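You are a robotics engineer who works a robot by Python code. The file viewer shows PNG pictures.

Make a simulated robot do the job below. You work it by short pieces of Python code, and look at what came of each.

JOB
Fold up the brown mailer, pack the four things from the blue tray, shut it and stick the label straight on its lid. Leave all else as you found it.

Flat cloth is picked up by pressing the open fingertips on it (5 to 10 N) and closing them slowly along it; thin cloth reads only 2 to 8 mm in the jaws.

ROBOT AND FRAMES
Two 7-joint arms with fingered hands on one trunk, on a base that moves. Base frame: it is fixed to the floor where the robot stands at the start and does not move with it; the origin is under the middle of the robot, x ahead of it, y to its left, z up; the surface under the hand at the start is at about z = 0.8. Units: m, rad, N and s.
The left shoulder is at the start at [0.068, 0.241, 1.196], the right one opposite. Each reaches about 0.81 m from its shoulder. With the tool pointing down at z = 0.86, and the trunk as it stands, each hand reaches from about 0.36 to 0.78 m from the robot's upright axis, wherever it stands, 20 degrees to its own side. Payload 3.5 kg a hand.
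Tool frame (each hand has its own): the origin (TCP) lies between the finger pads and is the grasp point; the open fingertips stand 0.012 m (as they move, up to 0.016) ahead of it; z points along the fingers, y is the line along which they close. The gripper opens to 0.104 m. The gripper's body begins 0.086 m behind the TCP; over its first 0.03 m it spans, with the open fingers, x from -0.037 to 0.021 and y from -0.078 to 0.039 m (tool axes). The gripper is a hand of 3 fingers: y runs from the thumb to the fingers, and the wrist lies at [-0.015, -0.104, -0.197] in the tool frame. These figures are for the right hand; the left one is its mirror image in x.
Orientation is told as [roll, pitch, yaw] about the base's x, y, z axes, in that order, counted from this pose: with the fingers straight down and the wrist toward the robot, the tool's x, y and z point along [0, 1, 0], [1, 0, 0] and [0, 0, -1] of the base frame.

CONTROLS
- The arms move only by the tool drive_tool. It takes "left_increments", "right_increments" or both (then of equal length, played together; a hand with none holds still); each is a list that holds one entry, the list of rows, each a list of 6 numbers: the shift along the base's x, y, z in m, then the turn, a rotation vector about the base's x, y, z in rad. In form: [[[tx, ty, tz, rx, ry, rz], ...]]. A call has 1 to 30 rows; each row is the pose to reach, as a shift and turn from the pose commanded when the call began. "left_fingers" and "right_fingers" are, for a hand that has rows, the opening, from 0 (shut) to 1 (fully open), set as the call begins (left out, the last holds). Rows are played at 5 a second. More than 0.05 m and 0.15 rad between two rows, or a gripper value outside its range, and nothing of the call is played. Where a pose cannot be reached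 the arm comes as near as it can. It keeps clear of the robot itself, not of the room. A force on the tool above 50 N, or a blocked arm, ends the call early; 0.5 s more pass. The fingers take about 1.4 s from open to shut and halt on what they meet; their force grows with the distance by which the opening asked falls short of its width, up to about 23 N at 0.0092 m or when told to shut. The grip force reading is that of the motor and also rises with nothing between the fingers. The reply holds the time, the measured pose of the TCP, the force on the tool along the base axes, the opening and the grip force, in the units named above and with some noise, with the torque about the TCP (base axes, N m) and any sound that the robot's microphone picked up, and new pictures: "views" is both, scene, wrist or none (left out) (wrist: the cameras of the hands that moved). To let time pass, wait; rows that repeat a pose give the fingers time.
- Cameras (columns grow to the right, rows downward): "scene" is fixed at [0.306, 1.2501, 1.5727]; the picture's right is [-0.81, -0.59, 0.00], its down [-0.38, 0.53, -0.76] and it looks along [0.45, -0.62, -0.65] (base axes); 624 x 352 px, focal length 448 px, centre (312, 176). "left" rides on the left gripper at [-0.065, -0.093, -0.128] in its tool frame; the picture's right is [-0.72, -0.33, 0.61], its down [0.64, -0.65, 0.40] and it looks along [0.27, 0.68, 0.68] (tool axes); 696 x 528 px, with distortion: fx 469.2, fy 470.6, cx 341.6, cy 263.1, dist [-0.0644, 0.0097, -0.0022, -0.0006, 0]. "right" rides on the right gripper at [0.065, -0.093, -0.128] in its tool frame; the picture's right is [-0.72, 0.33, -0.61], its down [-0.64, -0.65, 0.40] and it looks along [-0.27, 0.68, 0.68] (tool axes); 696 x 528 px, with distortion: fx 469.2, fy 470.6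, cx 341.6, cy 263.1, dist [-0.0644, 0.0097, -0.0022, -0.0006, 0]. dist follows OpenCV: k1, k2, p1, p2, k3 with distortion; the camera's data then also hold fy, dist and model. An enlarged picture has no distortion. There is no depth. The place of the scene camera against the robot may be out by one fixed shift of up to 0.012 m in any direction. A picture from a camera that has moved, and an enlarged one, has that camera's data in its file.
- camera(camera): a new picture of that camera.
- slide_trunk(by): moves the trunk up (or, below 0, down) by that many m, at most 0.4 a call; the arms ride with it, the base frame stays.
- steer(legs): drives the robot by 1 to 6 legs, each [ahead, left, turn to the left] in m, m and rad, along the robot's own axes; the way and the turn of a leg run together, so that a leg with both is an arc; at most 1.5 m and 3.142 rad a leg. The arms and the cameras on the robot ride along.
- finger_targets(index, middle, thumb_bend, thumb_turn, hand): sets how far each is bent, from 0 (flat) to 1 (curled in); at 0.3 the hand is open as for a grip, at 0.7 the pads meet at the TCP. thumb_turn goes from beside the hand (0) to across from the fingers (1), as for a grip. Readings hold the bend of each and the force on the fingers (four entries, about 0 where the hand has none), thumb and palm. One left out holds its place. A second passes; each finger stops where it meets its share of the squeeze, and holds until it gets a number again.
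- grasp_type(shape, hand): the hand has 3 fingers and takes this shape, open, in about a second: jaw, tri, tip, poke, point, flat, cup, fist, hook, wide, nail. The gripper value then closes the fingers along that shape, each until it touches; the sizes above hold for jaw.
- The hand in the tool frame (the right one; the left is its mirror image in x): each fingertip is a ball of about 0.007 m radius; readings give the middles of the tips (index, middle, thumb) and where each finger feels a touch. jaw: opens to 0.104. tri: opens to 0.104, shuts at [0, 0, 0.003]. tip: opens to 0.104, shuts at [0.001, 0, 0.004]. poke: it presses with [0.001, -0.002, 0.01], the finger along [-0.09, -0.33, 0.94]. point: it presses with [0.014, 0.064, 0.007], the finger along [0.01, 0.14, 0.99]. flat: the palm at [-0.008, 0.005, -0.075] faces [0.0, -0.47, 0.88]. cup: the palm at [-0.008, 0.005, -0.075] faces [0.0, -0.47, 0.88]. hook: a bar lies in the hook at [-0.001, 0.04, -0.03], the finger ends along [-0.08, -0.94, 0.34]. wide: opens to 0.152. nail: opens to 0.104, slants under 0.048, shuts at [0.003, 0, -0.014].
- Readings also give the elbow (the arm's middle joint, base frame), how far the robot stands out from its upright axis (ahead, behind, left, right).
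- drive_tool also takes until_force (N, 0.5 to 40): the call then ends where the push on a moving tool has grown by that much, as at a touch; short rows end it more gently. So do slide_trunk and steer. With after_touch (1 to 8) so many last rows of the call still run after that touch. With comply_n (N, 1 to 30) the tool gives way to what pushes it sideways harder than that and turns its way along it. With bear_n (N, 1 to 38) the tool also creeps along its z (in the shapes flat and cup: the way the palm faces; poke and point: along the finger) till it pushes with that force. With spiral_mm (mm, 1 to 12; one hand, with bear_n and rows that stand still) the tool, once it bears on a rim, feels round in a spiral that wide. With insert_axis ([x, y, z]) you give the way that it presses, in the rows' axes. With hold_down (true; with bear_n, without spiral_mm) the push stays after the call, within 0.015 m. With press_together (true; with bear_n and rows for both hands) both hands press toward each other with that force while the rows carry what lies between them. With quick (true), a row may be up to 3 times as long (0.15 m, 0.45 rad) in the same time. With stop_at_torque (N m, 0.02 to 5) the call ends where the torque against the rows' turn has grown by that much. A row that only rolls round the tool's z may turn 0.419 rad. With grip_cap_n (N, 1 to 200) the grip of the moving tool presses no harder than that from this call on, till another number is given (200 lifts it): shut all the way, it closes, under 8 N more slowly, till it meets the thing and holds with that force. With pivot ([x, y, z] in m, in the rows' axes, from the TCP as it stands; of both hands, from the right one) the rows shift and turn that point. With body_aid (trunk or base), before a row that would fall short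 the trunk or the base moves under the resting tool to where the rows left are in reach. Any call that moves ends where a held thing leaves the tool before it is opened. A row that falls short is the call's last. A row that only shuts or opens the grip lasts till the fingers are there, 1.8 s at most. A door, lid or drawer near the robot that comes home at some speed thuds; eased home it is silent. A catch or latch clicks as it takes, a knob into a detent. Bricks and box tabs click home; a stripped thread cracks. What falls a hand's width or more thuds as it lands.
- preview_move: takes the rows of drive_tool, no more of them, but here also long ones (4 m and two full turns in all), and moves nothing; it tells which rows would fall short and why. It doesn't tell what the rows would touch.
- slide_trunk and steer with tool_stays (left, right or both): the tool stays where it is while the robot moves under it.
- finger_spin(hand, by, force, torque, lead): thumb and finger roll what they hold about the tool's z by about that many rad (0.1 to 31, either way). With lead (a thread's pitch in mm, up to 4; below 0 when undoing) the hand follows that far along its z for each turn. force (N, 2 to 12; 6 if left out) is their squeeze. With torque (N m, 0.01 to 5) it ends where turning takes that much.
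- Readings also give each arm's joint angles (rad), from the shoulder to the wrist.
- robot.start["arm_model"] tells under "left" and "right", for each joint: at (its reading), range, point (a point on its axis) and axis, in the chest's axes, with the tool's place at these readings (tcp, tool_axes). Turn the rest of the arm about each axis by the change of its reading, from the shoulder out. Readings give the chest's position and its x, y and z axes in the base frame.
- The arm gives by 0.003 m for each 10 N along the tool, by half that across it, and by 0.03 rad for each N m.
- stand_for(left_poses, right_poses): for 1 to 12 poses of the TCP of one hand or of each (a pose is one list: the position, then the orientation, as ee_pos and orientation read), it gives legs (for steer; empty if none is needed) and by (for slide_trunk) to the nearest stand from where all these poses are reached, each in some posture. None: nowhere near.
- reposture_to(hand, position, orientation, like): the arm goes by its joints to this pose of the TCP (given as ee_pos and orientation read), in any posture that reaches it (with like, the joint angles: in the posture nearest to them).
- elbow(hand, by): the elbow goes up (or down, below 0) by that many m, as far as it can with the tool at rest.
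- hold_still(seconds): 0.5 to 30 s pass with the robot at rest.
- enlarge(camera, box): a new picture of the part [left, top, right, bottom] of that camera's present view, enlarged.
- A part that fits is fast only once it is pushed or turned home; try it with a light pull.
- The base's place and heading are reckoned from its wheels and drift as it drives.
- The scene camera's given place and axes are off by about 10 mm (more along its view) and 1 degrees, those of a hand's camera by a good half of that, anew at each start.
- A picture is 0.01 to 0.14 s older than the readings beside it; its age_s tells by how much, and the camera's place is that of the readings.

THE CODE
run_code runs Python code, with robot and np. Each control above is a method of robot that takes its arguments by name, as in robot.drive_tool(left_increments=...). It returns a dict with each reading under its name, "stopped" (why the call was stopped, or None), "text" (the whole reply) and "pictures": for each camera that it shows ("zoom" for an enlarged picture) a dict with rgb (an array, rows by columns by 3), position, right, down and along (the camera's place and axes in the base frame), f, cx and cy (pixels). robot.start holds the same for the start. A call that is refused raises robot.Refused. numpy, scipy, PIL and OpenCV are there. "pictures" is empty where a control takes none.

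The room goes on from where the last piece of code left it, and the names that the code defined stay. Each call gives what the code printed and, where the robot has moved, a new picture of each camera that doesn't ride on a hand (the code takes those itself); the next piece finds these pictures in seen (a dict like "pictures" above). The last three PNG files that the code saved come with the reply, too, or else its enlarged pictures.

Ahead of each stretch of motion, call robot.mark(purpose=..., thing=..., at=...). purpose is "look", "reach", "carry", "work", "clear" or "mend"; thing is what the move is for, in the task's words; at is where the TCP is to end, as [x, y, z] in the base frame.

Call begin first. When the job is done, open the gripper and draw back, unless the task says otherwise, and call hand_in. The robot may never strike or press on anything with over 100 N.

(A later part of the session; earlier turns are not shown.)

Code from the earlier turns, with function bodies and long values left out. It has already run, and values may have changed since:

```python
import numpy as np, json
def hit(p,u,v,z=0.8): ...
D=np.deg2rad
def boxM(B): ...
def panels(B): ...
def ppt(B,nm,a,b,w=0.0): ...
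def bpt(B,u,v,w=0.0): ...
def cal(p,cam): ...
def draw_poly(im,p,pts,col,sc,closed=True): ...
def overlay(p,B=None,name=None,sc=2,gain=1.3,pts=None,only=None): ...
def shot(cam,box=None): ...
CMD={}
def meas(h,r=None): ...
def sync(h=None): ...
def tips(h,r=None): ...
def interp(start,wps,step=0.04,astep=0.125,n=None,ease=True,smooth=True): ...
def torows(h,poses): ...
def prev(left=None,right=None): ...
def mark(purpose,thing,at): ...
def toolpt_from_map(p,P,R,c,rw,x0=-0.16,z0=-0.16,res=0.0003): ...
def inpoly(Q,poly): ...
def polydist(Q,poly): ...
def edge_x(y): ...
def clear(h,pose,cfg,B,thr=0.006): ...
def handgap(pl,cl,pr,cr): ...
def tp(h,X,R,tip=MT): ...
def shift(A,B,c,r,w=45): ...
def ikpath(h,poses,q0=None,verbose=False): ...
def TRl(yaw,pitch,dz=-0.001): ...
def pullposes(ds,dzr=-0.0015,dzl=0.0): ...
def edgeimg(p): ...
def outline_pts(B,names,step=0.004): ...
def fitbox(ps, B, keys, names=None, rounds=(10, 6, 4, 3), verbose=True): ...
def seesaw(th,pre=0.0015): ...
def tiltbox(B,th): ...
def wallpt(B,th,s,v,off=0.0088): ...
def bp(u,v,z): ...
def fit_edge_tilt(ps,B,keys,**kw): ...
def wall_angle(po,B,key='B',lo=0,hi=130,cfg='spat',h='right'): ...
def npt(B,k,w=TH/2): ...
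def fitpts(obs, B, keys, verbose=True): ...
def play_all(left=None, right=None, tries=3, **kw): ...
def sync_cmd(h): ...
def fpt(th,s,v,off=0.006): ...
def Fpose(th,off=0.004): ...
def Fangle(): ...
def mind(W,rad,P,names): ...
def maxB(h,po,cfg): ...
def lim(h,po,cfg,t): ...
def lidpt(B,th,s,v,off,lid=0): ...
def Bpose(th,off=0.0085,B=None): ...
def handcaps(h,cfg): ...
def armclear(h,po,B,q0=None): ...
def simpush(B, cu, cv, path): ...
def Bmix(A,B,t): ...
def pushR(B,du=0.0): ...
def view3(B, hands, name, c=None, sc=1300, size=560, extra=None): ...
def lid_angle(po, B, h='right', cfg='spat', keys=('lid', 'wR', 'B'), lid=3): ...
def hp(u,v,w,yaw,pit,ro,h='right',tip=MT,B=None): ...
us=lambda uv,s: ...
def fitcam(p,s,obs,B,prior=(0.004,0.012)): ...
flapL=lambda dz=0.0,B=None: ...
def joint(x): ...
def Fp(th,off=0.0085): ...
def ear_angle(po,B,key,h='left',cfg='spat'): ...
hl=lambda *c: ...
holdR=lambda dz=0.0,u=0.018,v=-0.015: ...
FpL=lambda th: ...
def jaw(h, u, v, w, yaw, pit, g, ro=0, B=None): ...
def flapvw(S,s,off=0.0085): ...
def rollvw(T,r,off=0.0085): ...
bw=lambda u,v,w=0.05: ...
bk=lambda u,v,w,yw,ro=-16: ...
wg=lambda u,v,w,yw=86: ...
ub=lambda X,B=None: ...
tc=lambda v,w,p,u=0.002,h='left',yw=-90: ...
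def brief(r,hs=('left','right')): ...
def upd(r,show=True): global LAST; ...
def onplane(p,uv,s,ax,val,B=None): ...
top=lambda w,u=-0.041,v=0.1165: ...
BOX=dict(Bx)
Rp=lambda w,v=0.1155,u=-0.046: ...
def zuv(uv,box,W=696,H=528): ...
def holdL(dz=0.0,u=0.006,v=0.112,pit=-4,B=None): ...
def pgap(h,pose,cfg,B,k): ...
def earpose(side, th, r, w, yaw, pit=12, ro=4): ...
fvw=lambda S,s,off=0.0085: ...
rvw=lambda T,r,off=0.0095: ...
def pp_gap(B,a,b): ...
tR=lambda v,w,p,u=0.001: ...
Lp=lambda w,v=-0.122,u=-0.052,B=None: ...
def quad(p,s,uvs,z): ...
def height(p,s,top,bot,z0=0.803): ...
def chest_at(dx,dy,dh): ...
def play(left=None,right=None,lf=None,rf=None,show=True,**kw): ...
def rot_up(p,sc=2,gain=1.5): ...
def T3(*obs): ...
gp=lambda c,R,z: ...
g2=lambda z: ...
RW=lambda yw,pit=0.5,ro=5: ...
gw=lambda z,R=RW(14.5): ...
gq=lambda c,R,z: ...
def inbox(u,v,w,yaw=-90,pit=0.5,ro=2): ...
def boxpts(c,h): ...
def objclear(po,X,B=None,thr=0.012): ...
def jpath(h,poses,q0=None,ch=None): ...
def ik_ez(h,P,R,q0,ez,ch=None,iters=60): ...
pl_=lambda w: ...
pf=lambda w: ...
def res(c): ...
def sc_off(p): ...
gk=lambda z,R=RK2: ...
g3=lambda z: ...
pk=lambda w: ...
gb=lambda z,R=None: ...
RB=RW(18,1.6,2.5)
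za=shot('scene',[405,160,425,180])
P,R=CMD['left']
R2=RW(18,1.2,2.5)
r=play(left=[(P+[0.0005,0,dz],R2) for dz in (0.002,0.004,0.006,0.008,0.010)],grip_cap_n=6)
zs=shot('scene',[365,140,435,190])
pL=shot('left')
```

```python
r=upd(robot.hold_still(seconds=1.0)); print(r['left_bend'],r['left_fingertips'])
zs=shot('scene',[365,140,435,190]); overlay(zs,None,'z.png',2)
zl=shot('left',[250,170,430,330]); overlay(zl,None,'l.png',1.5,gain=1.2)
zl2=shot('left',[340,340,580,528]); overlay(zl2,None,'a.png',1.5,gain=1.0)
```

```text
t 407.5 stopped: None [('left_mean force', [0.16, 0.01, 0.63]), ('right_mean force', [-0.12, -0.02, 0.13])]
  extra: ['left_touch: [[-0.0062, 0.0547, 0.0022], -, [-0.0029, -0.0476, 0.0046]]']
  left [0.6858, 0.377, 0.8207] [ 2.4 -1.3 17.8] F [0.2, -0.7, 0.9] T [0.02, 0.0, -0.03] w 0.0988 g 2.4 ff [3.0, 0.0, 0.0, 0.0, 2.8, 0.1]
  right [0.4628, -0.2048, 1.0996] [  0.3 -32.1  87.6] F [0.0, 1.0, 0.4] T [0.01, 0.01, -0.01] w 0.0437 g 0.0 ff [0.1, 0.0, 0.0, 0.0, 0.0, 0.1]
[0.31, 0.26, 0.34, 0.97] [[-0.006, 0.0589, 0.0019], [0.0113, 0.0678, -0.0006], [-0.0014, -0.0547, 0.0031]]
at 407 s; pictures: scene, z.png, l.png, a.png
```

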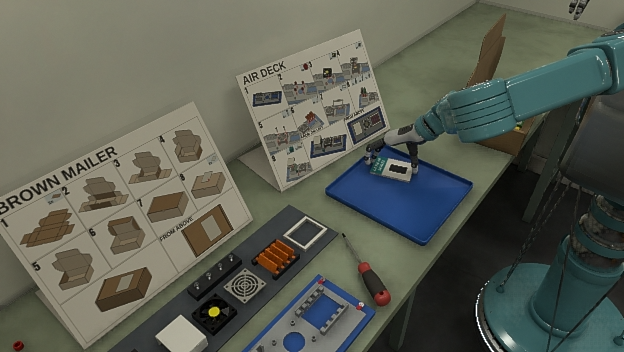

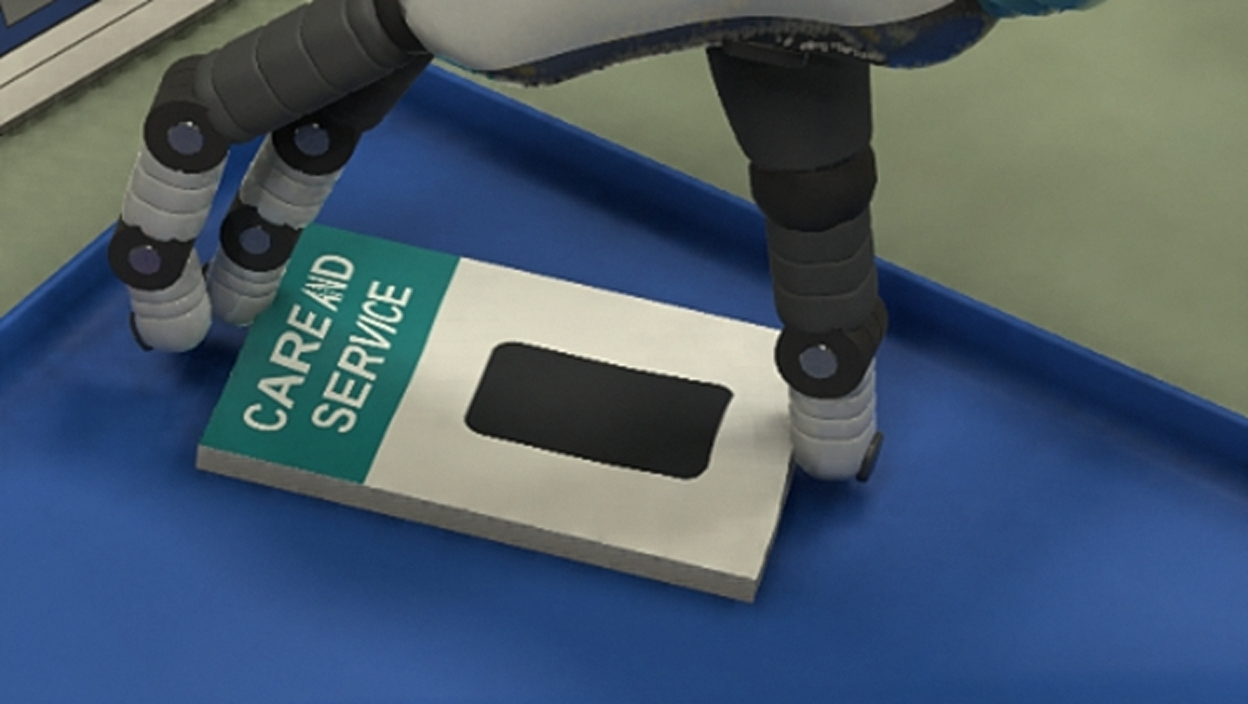

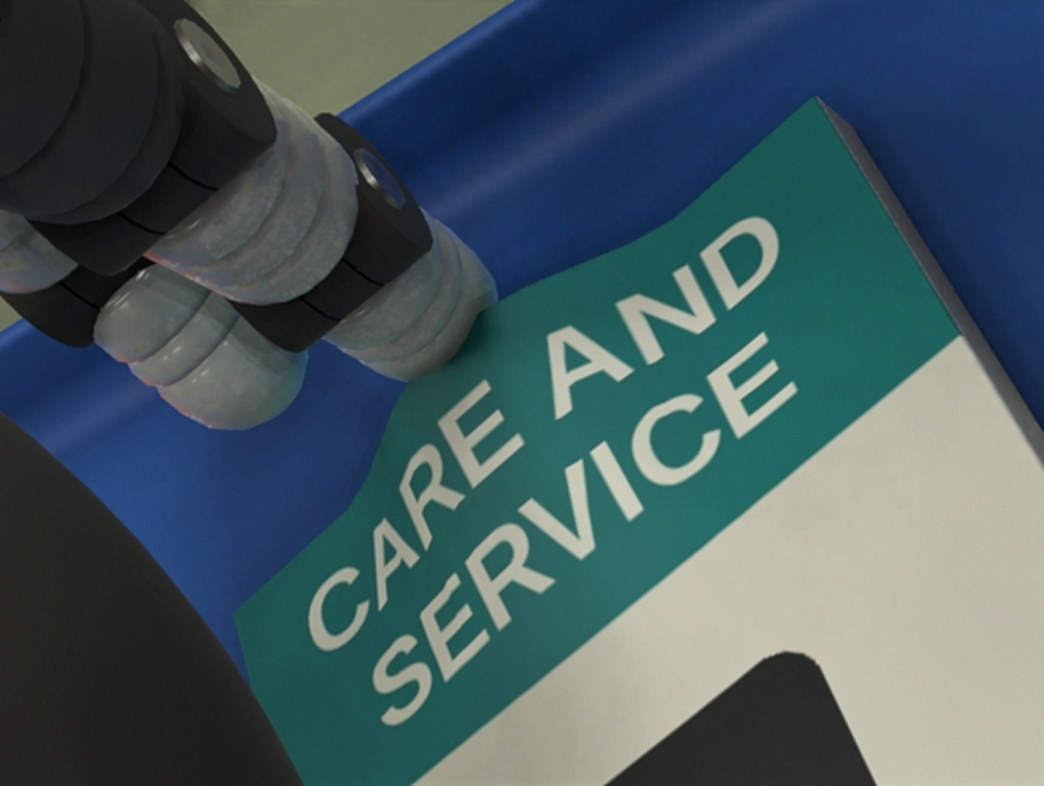

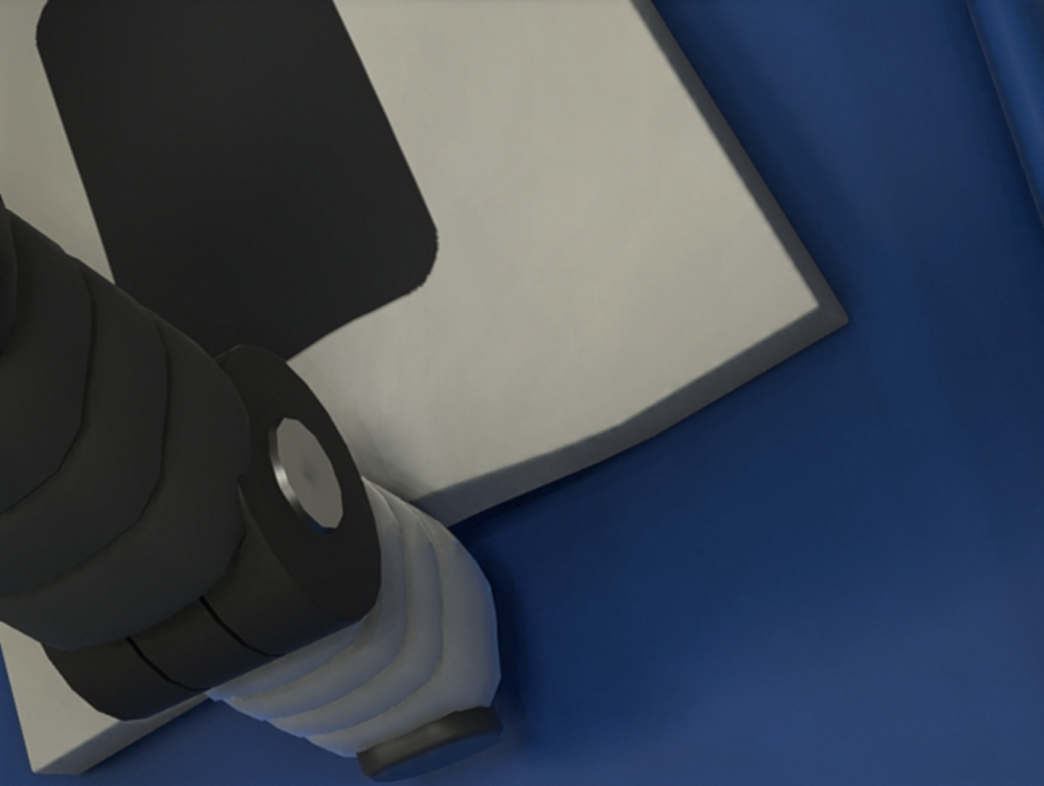

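```python
zs_=sc_off(zs)
T3((zs_,2,(459,258)),(zl,1.5,(961,336)))
T3((zs_,2,(198,446)),(zl,1.5,(234,612)))
T3((zs_,2,(756,577)),(zl2,1.5,(33,770)))
T3((zs_,2,(503,344)),(zl,1.5,(805,655)))
T3((zs_,2,(731,390)),(zl2,1.5,(433,265)))
print('tips',np.round(tips('left'),4))
T3((zs_,2,(171,316)),(zl,1.5,(235,362)))
print('rim corner'); pS=shot('scene',[370,135,395,155]); overlay(pS,None,'z.png',1.5); pC=shot('left',[440,60,540,140]); overlay(pC,None,'l.png',1.5)
zr=shot('right',[255,290,335,370]); overlay(zr,None,'r.png',1.5)
```

```text
[0.7188 0.344  0.8108] [0.0009 0.0009]
[0.7306 0.4226 0.8101] [0.0007 0.0007]
[0.6294 0.395  0.8114] [0.0003 0.0003]
[0.6992 0.362  0.8105] [0.0008 0.0008]
[0.6572 0.3512 0.8132] [0.0001 0.0001]
tips [[0.7437 0.3893 0.8199]
 [0.7469 0.4084 0.8233]
 [0.6342 0.3591 0.8163]]
[0.7461 0.4083 0.8238] [0.0015 0.0015]
rim corner
at 407 s; pictures: z.png, l.png, r.png
```

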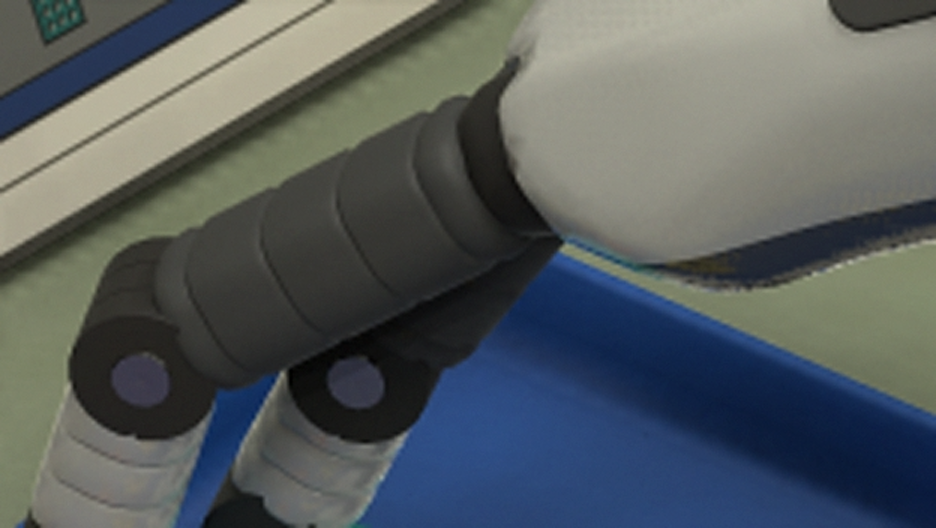

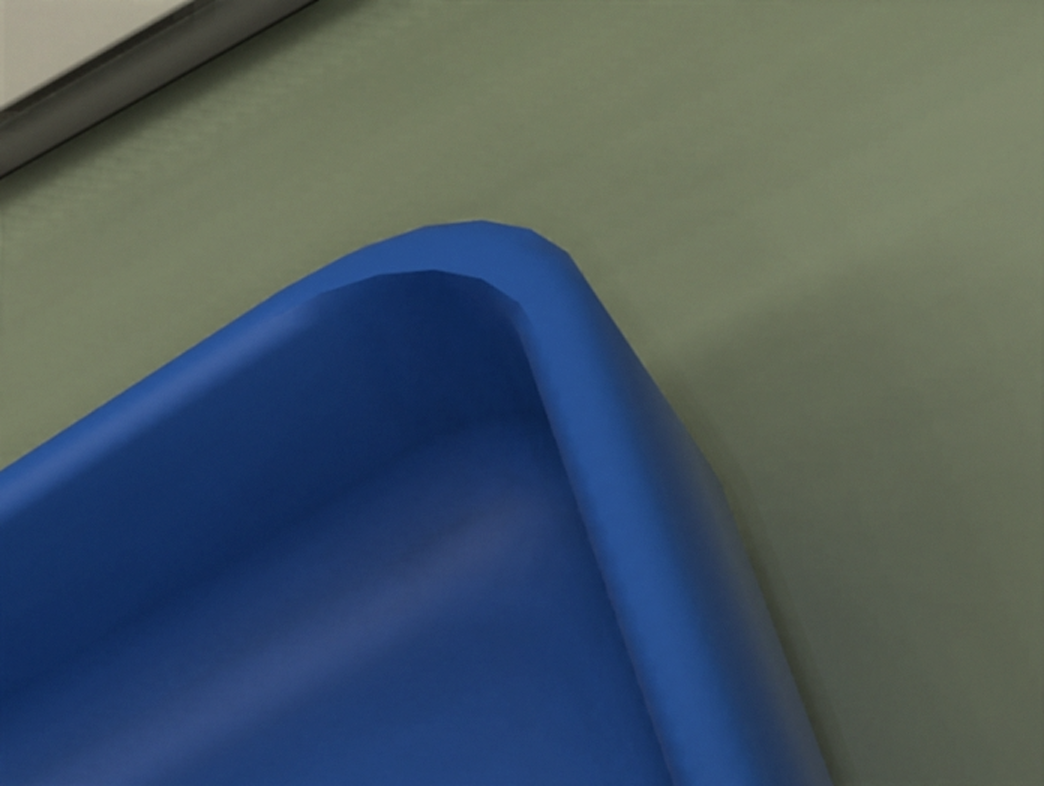

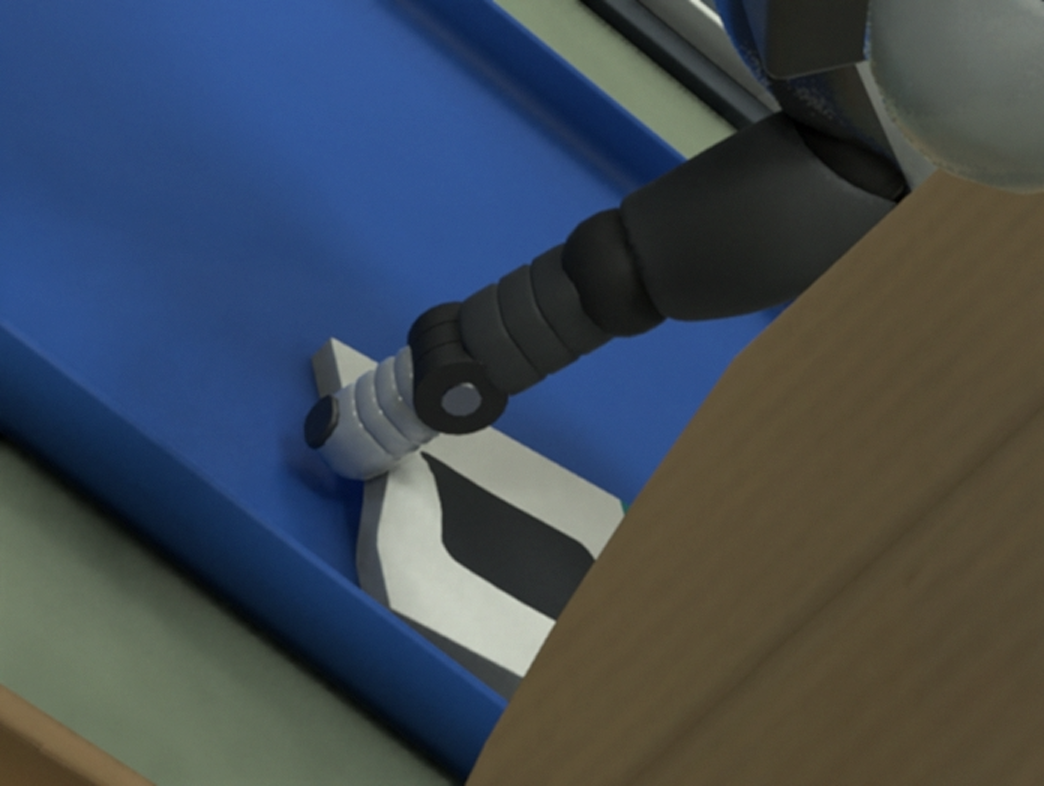

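```python
a=hit(zl,*us((816,96),1.5),0.8105); b=hit(zl,*us((234,612),1.5),0.8105); c=hit(zl2,*us((818,306),1.5),0.8105); d=hit(zl2,*us((33,770),1.5),0.8105)
print([round(float(np.linalg.norm(u-v)),4) for u,v in ((a,b),(c,d),(a,c),(b,d))])
mark('work','booklet',CMD['left'][0])
r=upd(robot.finger_targets(index=0.39,thumb_bend=0.39,hand='left')); print(r['left_bend'],r['left_fingertips']); print(np.round(tips('left'),4))
def look3():
    zs=shot('scene',[365,135,435,190]); overlay(zs,None,'z.png',2)
    pL=shot('left'); overlay(pL,None,'l.png',1.5,gain=1.1)
    zr=shot('right',[255,290,335,370]); overlay(zr,None,'r.png',1.5); return zs,pL,zr
zs,pL,zr=look3()
```

```text
[0.0726, 0.0726, 0.1029, 0.1029]
t 408.3 stopped: None [('left_mean force', [0.35, -0.3, 0.1]), ('right_mean force', [-0.19, -0.24, 0.22])]
  extra: ['left_touch: [[-0.0061, 0.0504, 0.0031], -, [-0.0019, -0.0507, 0.003]]']
  left [0.6856, 0.3772, 0.8203] [ 2.4 -1.1 17.9] F [0.4, -0.7, 1.2] T [0.02, 0.0, 0.01] w 0.0997 g 1.3 ff [1.4, 0.1, 0.1, 0.0, 1.3, 0.1]
  right [0.4628, -0.2047, 1.0996] [  0.3 -32.1  87.6] F [-0.1, 0.4, -0.7] T [0.0, 0.0, -0.01] w 0.0437 g 0.0 ff [0.1, 0.0, 0.1, 0.0, 0.1, 0.1]
[0.33, 0.26, 0.35, 0.97] [[-0.0061, 0.0579, 0.0024], [0.0113, 0.0678, -0.0006], [-0.0013, -0.0575, 0.0028]]
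[[0.7426 0.3893 0.8188]
 [0.7466 0.4087 0.8227]
 [0.6313 0.3584 0.8163]]
at 408 s; pictures: scene, z.png, l.png, r.png
```

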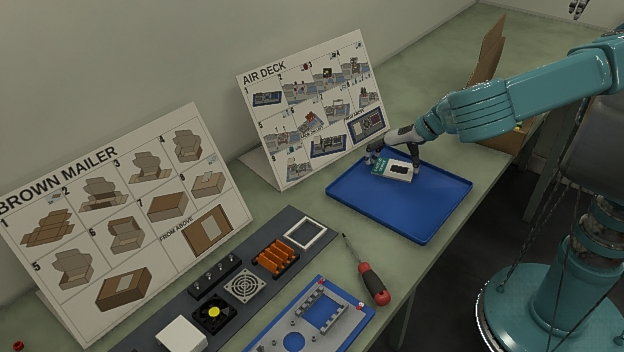

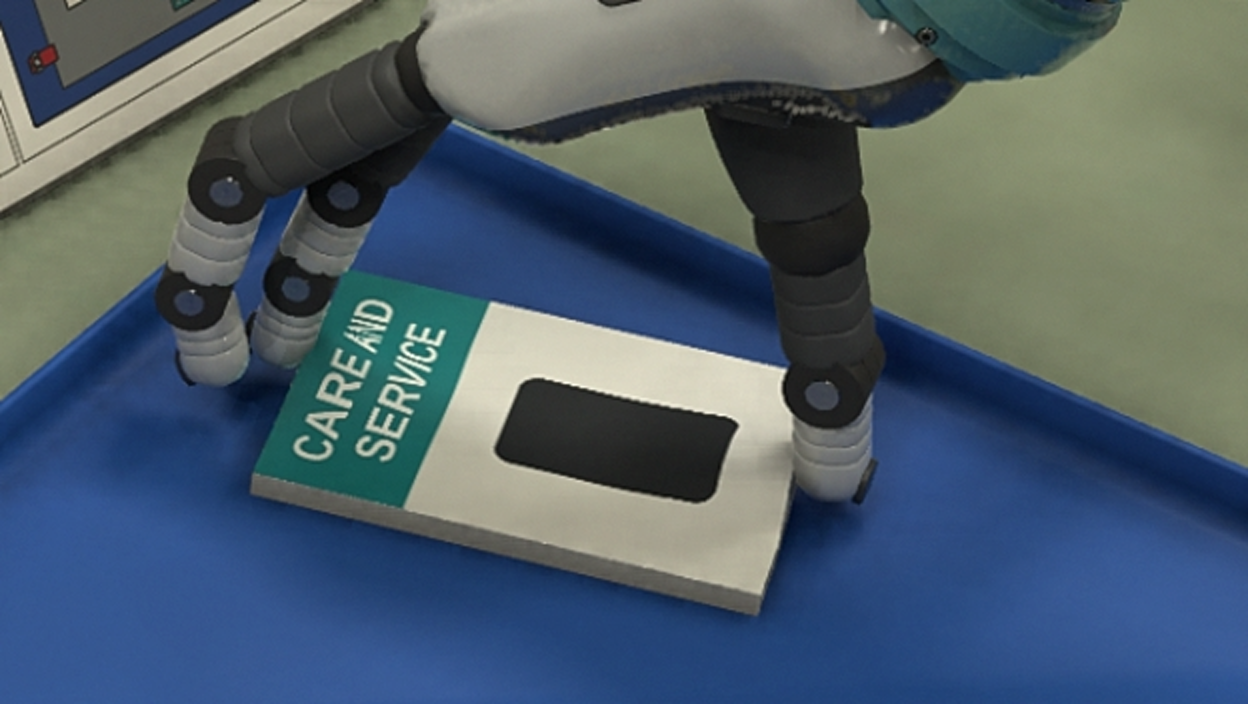

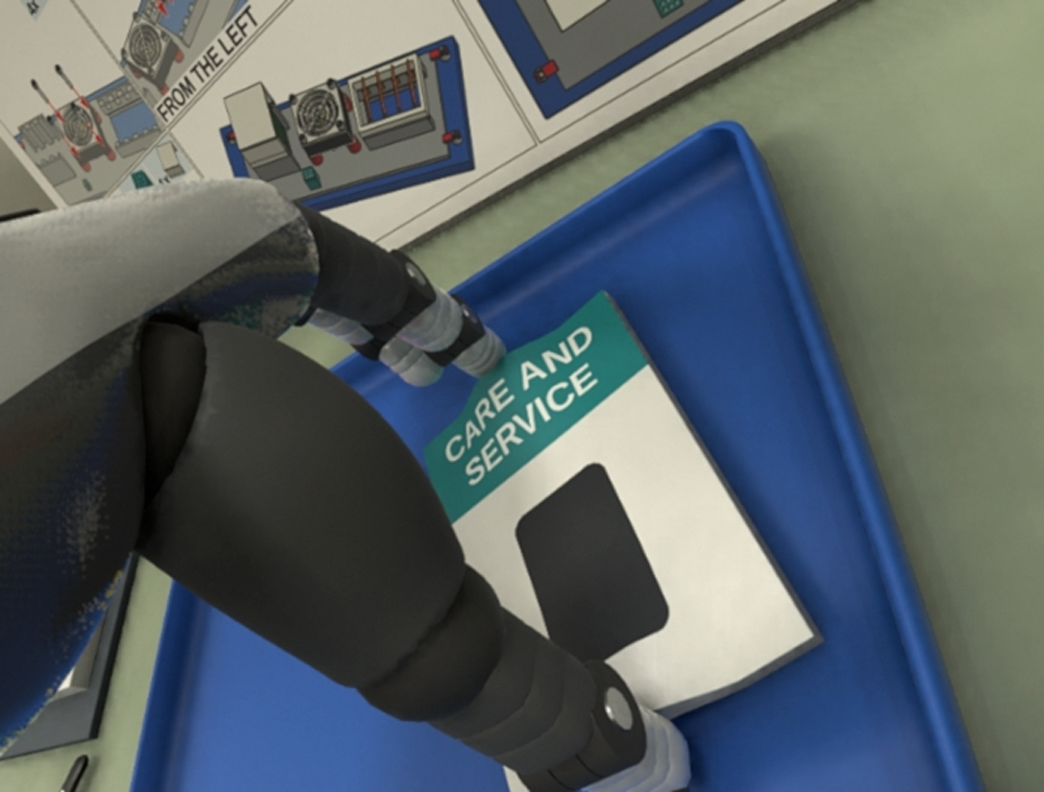

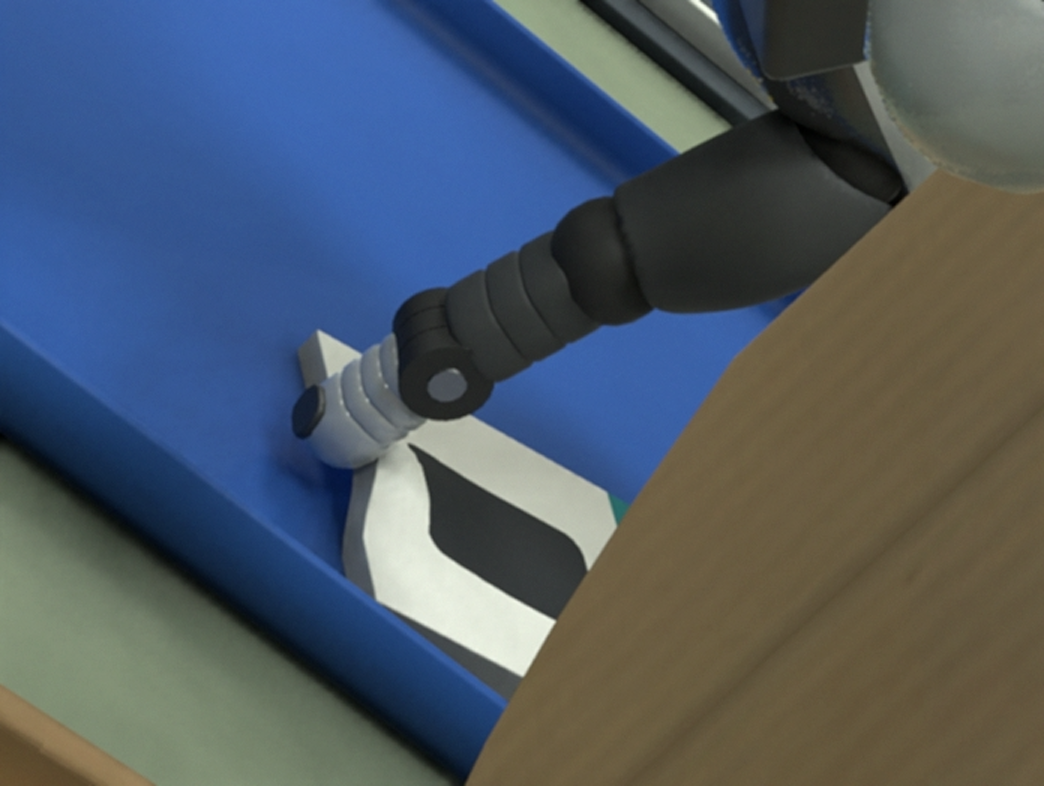

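```python
P,R=CMD['left']; mark('carry','booklet',bpt(BOX,-0.01,0.02,0.035))
r=play(left=[(P+[0,0,dz],R) for dz in (0.002,0.005,0.008,0.011,0.014,0.017,0.019)],grip_cap_n=8); print(r['left_bend'],r['left_fingertips']); print(np.round(tips('left'),4))
zs,pL,zr=look3()
```

```text
t 410.2 stopped: None []
  extra: ['left_touch: [[-0.0059, 0.0486, 0.005], -, [-0.0022, -0.0515, 0.002]]']
  left [0.6849, 0.3763, 0.8404] [ 2.4 -1.1 17.9] F [-0.7, -0.4, -0.4] T [0.02, 0.03, -0.01] w 0.0982 g 1.2 ff [1.0, 0.0, 0.0, 0.0, 1.0, 0.1]
  right [0.4629, -0.2047, 1.0996] [  0.3 -32.1  87.6] F [-0.9, -0.4, 0.1] T [-0.02, 0.0, 0.0] w 0.0437 g 0.1 ff [0.0, 0.0, 0.0, 0.0, 0.1, 0.0]
[0.34, 0.26, 0.36, 0.97] [[-0.0061, 0.0538, 0.0041], [0.0113, 0.0678, -0.0006], [-0.0017, -0.0594, 0.0012]]
[[0.738  0.3872 0.8371]
 [0.7459 0.4078 0.8428]
 [0.6289 0.3565 0.8379]]
at 410 s; pictures: scene, z.png, l.png, r.png
```

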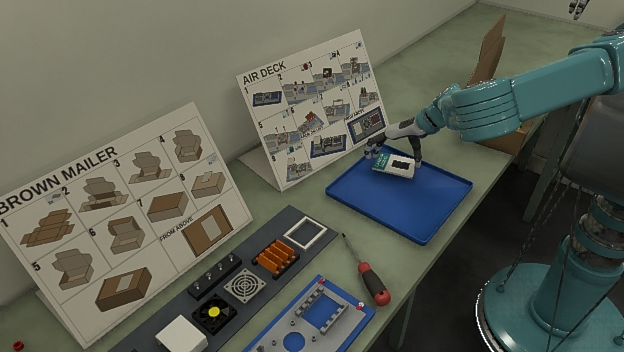

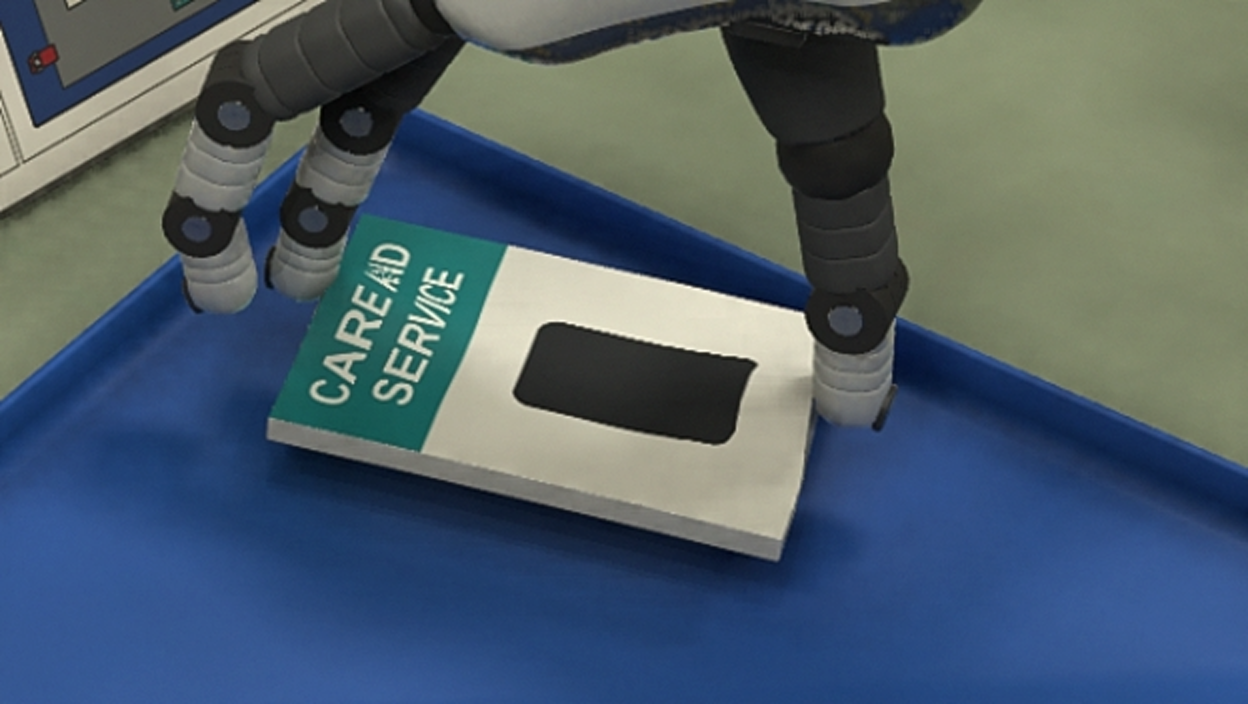

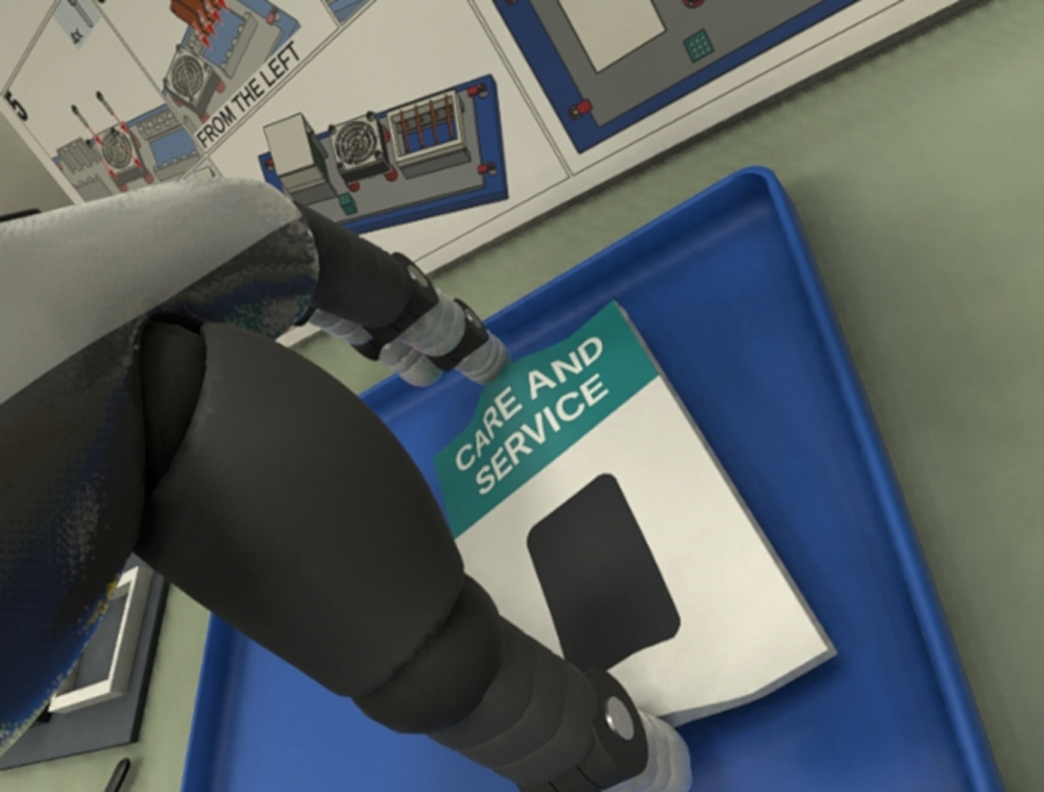

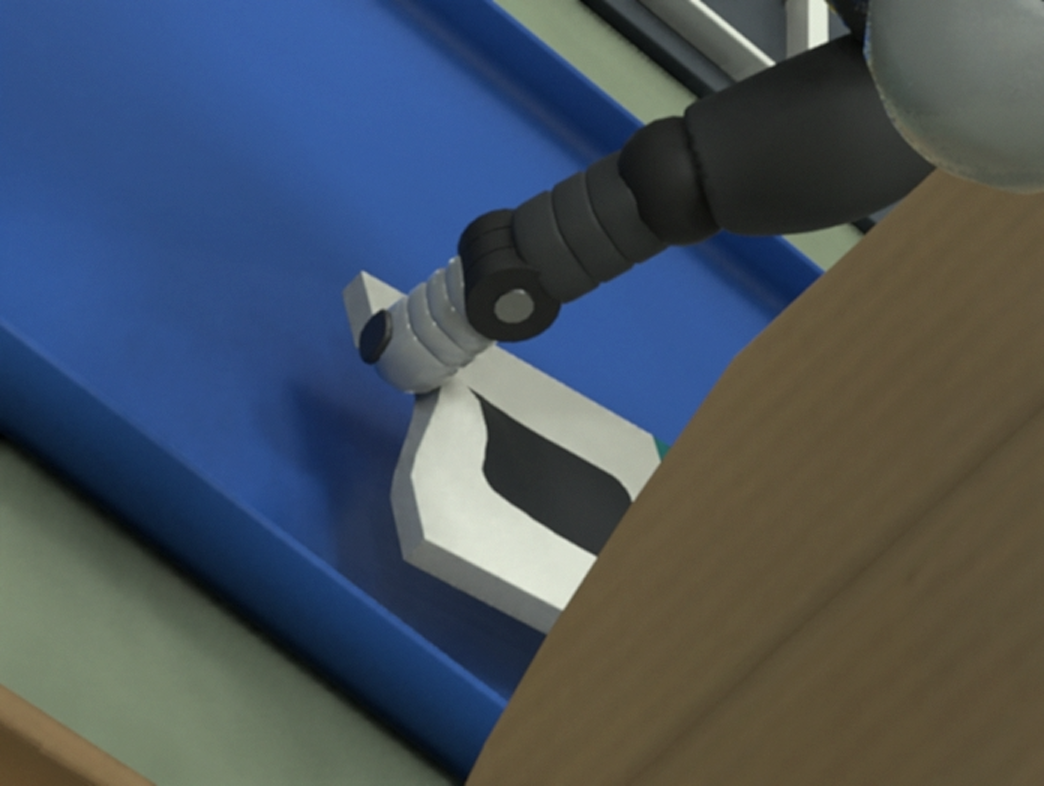

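```python
r=upd(robot.hold_still(seconds=1.5)); print(r['left_bend'],r['left_fingertips'])
if r['left_grip_force']>0.4: print(np.round([np.array(r['left_touch'][i])-r['left_fingertips'][i] for i in (0,2)],4))
zs,pL,zr=look3()
```

```text
t 411.7 stopped: None [('left_mean force', [0.0, 0.08, -0.21]), ('right_mean force', [0.02, 0.07, 0.02])]
  left [0.6849, 0.3762, 0.8406] [ 2.3 -1.3 17.8] F [0.3, -0.6, -0.8] T [0.0, -0.02, 0.05] w 0.0953 g 0.1 ff [0.1, 0.0, 0.0, 0.0, 0.1, 0.1]
  right [0.4628, -0.2047, 1.0996] [  0.3 -32.1  87.6] F [0.4, 0.3, -0.2] T [-0.02, 0.01, 0.01] w 0.0437 g 0.0 ff [0.1, 0.0, 0.0, 0.1, 0.0, 0.1]
[0.35, 0.26, 0.36, 0.97] [[-0.006, 0.0536, 0.0039], [0.0113, 0.0678, -0.0006], [-0.0016, -0.0576, 0.0021]]
at 412 s; pictures: scene, z.png, l.png, r.png
```

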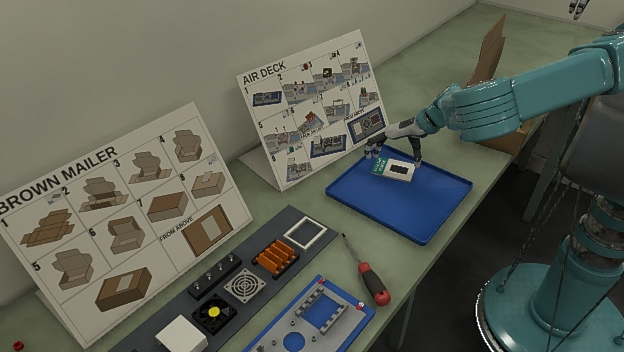

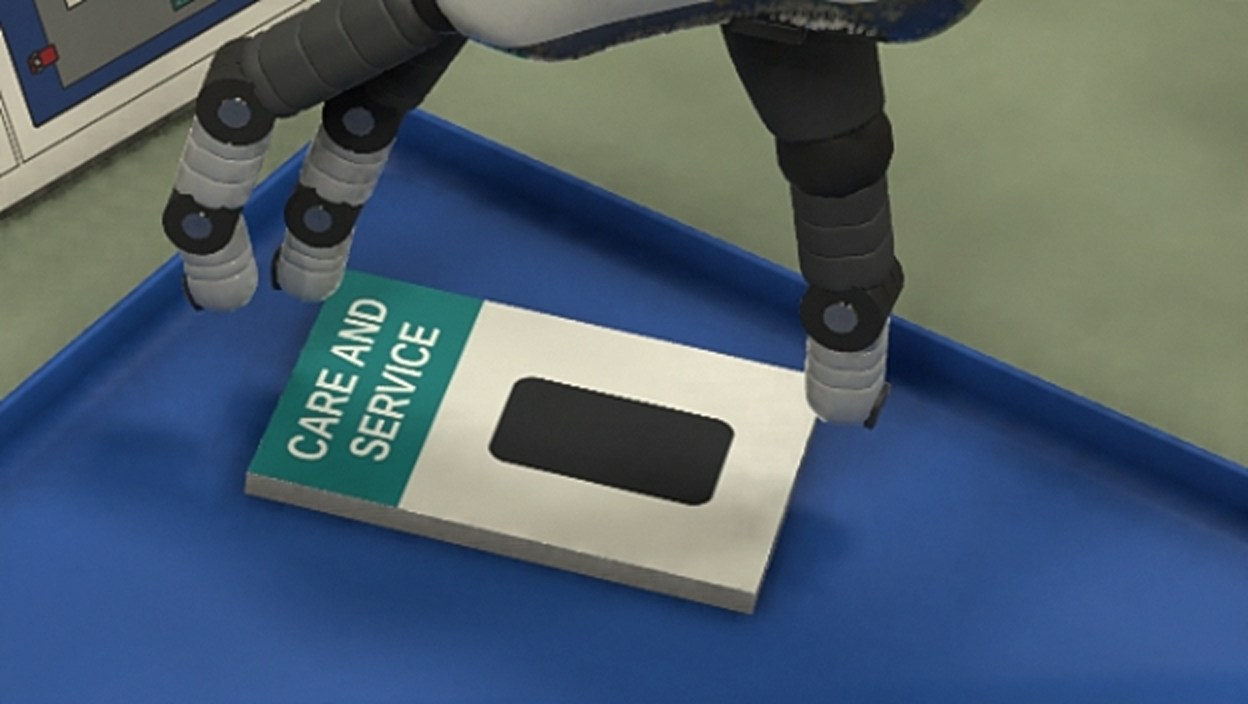

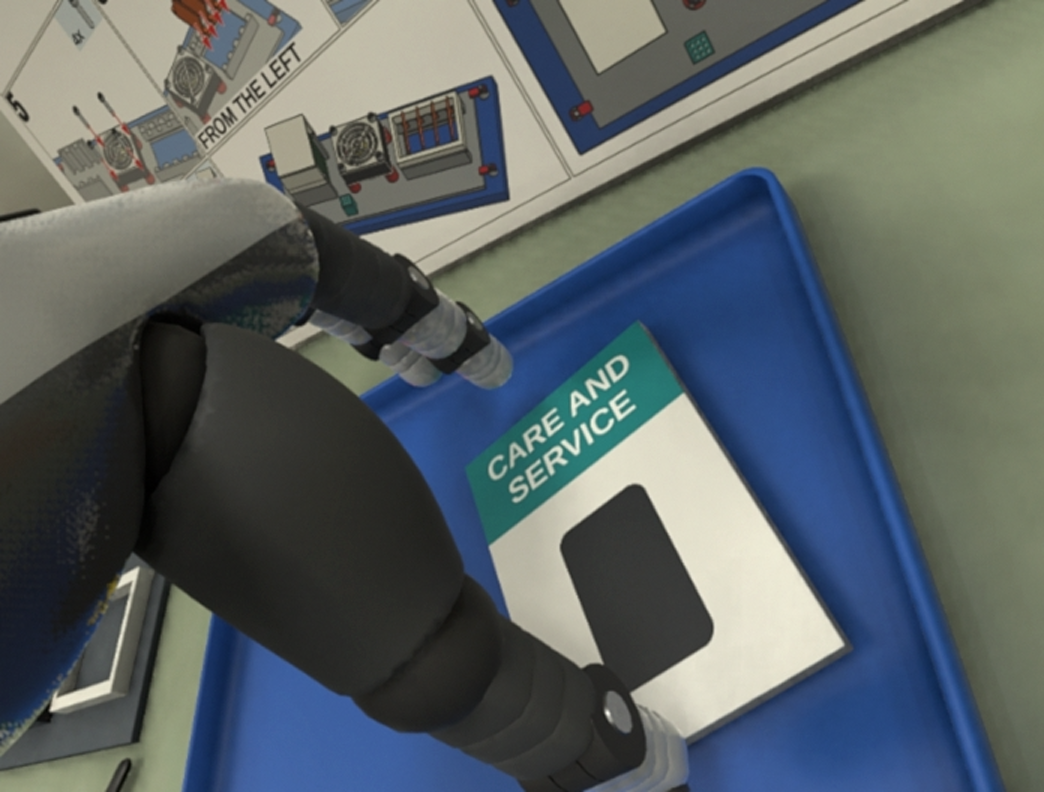

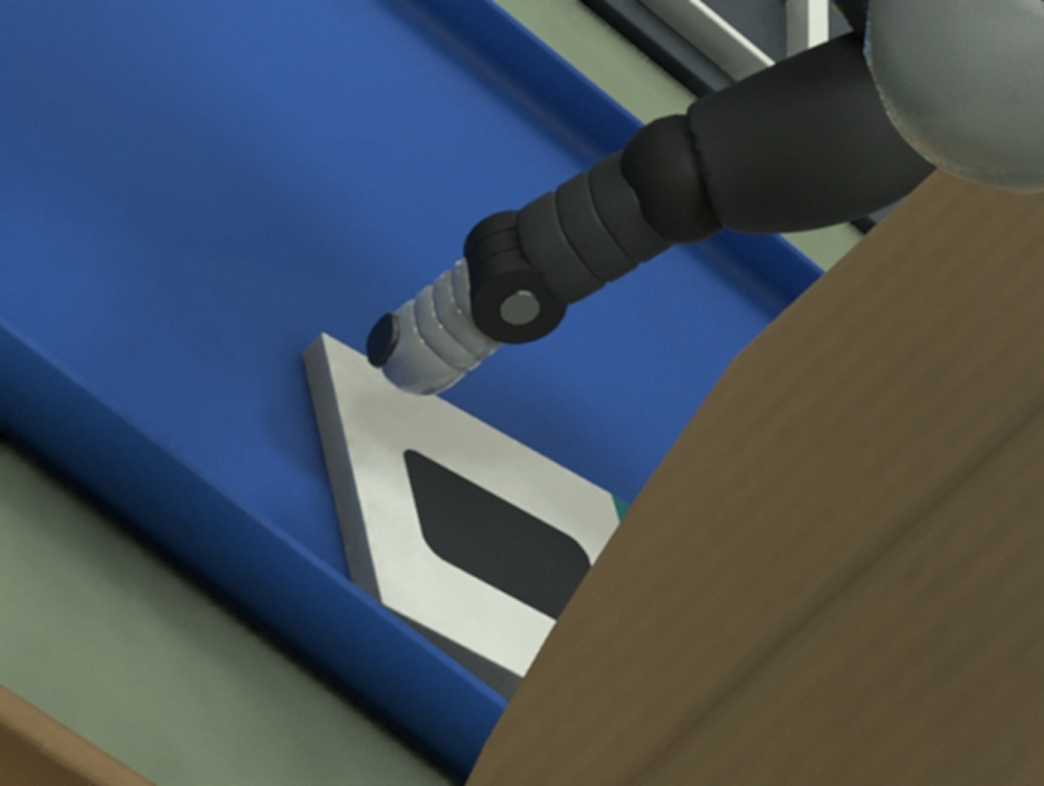

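```python
zs=shot('scene',[365,135,435,190]); zs_=sc_off(zs)
Qs=np.array([hit(zs_,*us(uv,2),0.8095) for uv in [(247,472),(754,591),(484,301)]]); print(np.round(Qs,4))
Ql=np.array([hit(pL,*us(uv,1.5),0.8095) for uv in [(638,322),(465,467),(846,644)]]); print(np.round(Ql,4))
c1=(Ql[1]+Ql[2])/2; ax=Ql[0]-Ql[2]; aB=np.rad2deg(np.arctan2(ax[1],ax[0])); e=np.array([np.cos(D(aB)),np.sin(D(aB)),0]); n=np.array([-e[1],e[0],0])
c2=(Qs[0]+Qs[1])/2-n*0.03725; print(c1,c2,aB,np.rad2deg(np.arctan2(*(Qs[0]-Qs[1])[[1,0]])))
print('rim',np.round([hit(pL,*us(uv,1.5),0.815) for uv in [(520,303),(700,196)]],4))
print('board foot',np.round([hit(pL,*us(uv,1.5),0.8005) for uv in [(440,272),(900,38)]],4))
print(np.round(tips('left'),4))
```

```text
[[0.7296 0.4209 0.8095]
 [0.6279 0.3923 0.8095]
 [0.7185 0.3412 0.8095]]
[[0.7466 0.3526 0.8095]
 [0.7286 0.4232 0.8095]
 [0.6469 0.3255 0.8095]]
[0.6878 0.3744 0.8095] [0.6885 0.3706 0.8095] 15.165300546878104 15.71475443305943
rim [[0.7749 0.3897 0.815 ]
 [0.772  0.3222 0.815 ]]
board foot [[0.8359 0.4404 0.8005]
 [0.7992 0.2573 0.8005]]
[[0.7378 0.3871 0.8376]
 [0.746  0.4077 0.8432]
 [0.6306 0.3572 0.8372]]
at 412 s; pictures: 832_zoom.png
```

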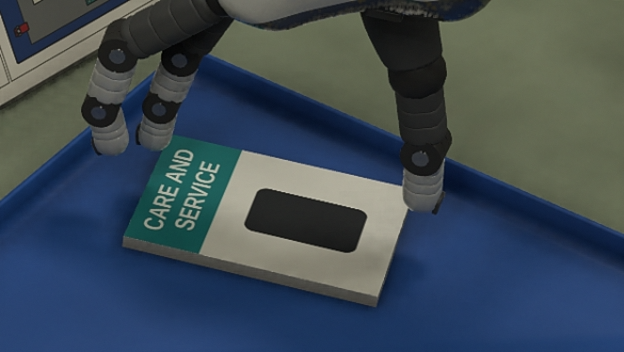

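```python
TI=np.array([-0.006,0.0575,0.003]); TT=np.array([-0.0005,-0.0575,0.002])
def endpose(c,axis,zT,zI,ro=2.5):
    pit=np.rad2deg(np.arcsin((zI-zT)/0.115))+0.6; R=RW(axis+2.7,pit,ro); m=(TI+TT)/2
    return (np.array([c[0],c[1],(zT+zI)/2])-R@m,R)
cB=np.array([0.6880,0.3735]); aB=15.3
e0=endpose(cB,aB,0.8105,0.8116); print(e0[0])
mark('mend','booklet',e0[0])
up=lambda po,dz:(po[0]+[0,0,dz],po[1])
r=play(left=[up(e0,0.026),up(e0,0.024),up(e0,0.016),up(e0,0.006),e0],lf=0.77,grip_cap_n=12); print(r['left_bend'],r['left_fingertips']); print(np.round(tips('left'),4))
r=upd(robot.finger_targets(index=0.34,thumb_bend=0.34,hand='left')); print(r['left_bend'],r['left_fingertips']); print(np.round(tips('left'),4))
zs,pL,zr=look3()
```

```text
[0.687  0.3765 0.8137]
t 412.9 stopped: None []
  left [0.6866, 0.3774, 0.813] [ 2.6 -1.2 17.9] F [0.1, -0.4, 0.3] T [0.0, -0.03, 0.02] w 0.1178 g 0.0 ff [0.0, 0.0, 0.1, 0.1, 0.0, 0.0]
  right [0.4629, -0.2047, 1.0996] [  0.3 -32.1  87.6] F [-0.3, -0.5, 0.2] T [-0.03, -0.01, 0.01] w 0.0437 g 0.1 ff [0.0, 0.0, 0.1, 0.0, 0.1, 0.0]
[0.27, 0.26, 0.09, 0.98] [[-0.007, 0.0643, -0.0012], [0.0106, 0.0666, 0.0017], [-0.0002, -0.0659, -0.0021]]
[[0.7499 0.3904 0.8152]
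 [0.7467 0.408  0.8132]
 [0.6239 0.3569 0.8137]]
t 414.2 stopped: None [('left_mean force', [0.01, -0.17, 1.34]), ('right_mean force', [-0.33, 0.06, 0.29])]
  extra: ['left_touch: [[-0.0059, 0.0533, 0.0062], -, [-0.0004, -0.0522, 0.0034]]']
  left [0.6861, 0.3759, 0.8149] [ 2.3 -1.5 17.8] F [-0.4, 0.1, 3.4] T [0.0, -0.1, -0.04] w 0.1001 g 3.7 ff [3.7, 0.0, 0.0, 0.0, 3.5, 0.0]
  right [0.4626, -0.2049, 1.0996] [  0.2 -32.1  87.6] F [-0.6, -0.6, -0.3] T [-0.01, -0.02, 0.0] w 0.0437 g 0.1 ff [0.0, 0.0, 0.0, 0.0, 0.1, 0.0]
[0.31, 0.26, 0.33, 0.97] [[-0.0062, 0.0564, 0.004], [0.0106, 0.0666, 0.0017], [0.0002, -0.058, 0.002]]
[[0.7417 0.3874 0.8122]
 [0.7463 0.4064 0.8154]
 [0.6309 0.3584 0.8113]]
at 414 s; pictures: scene, z.png, l.png, r.png
```

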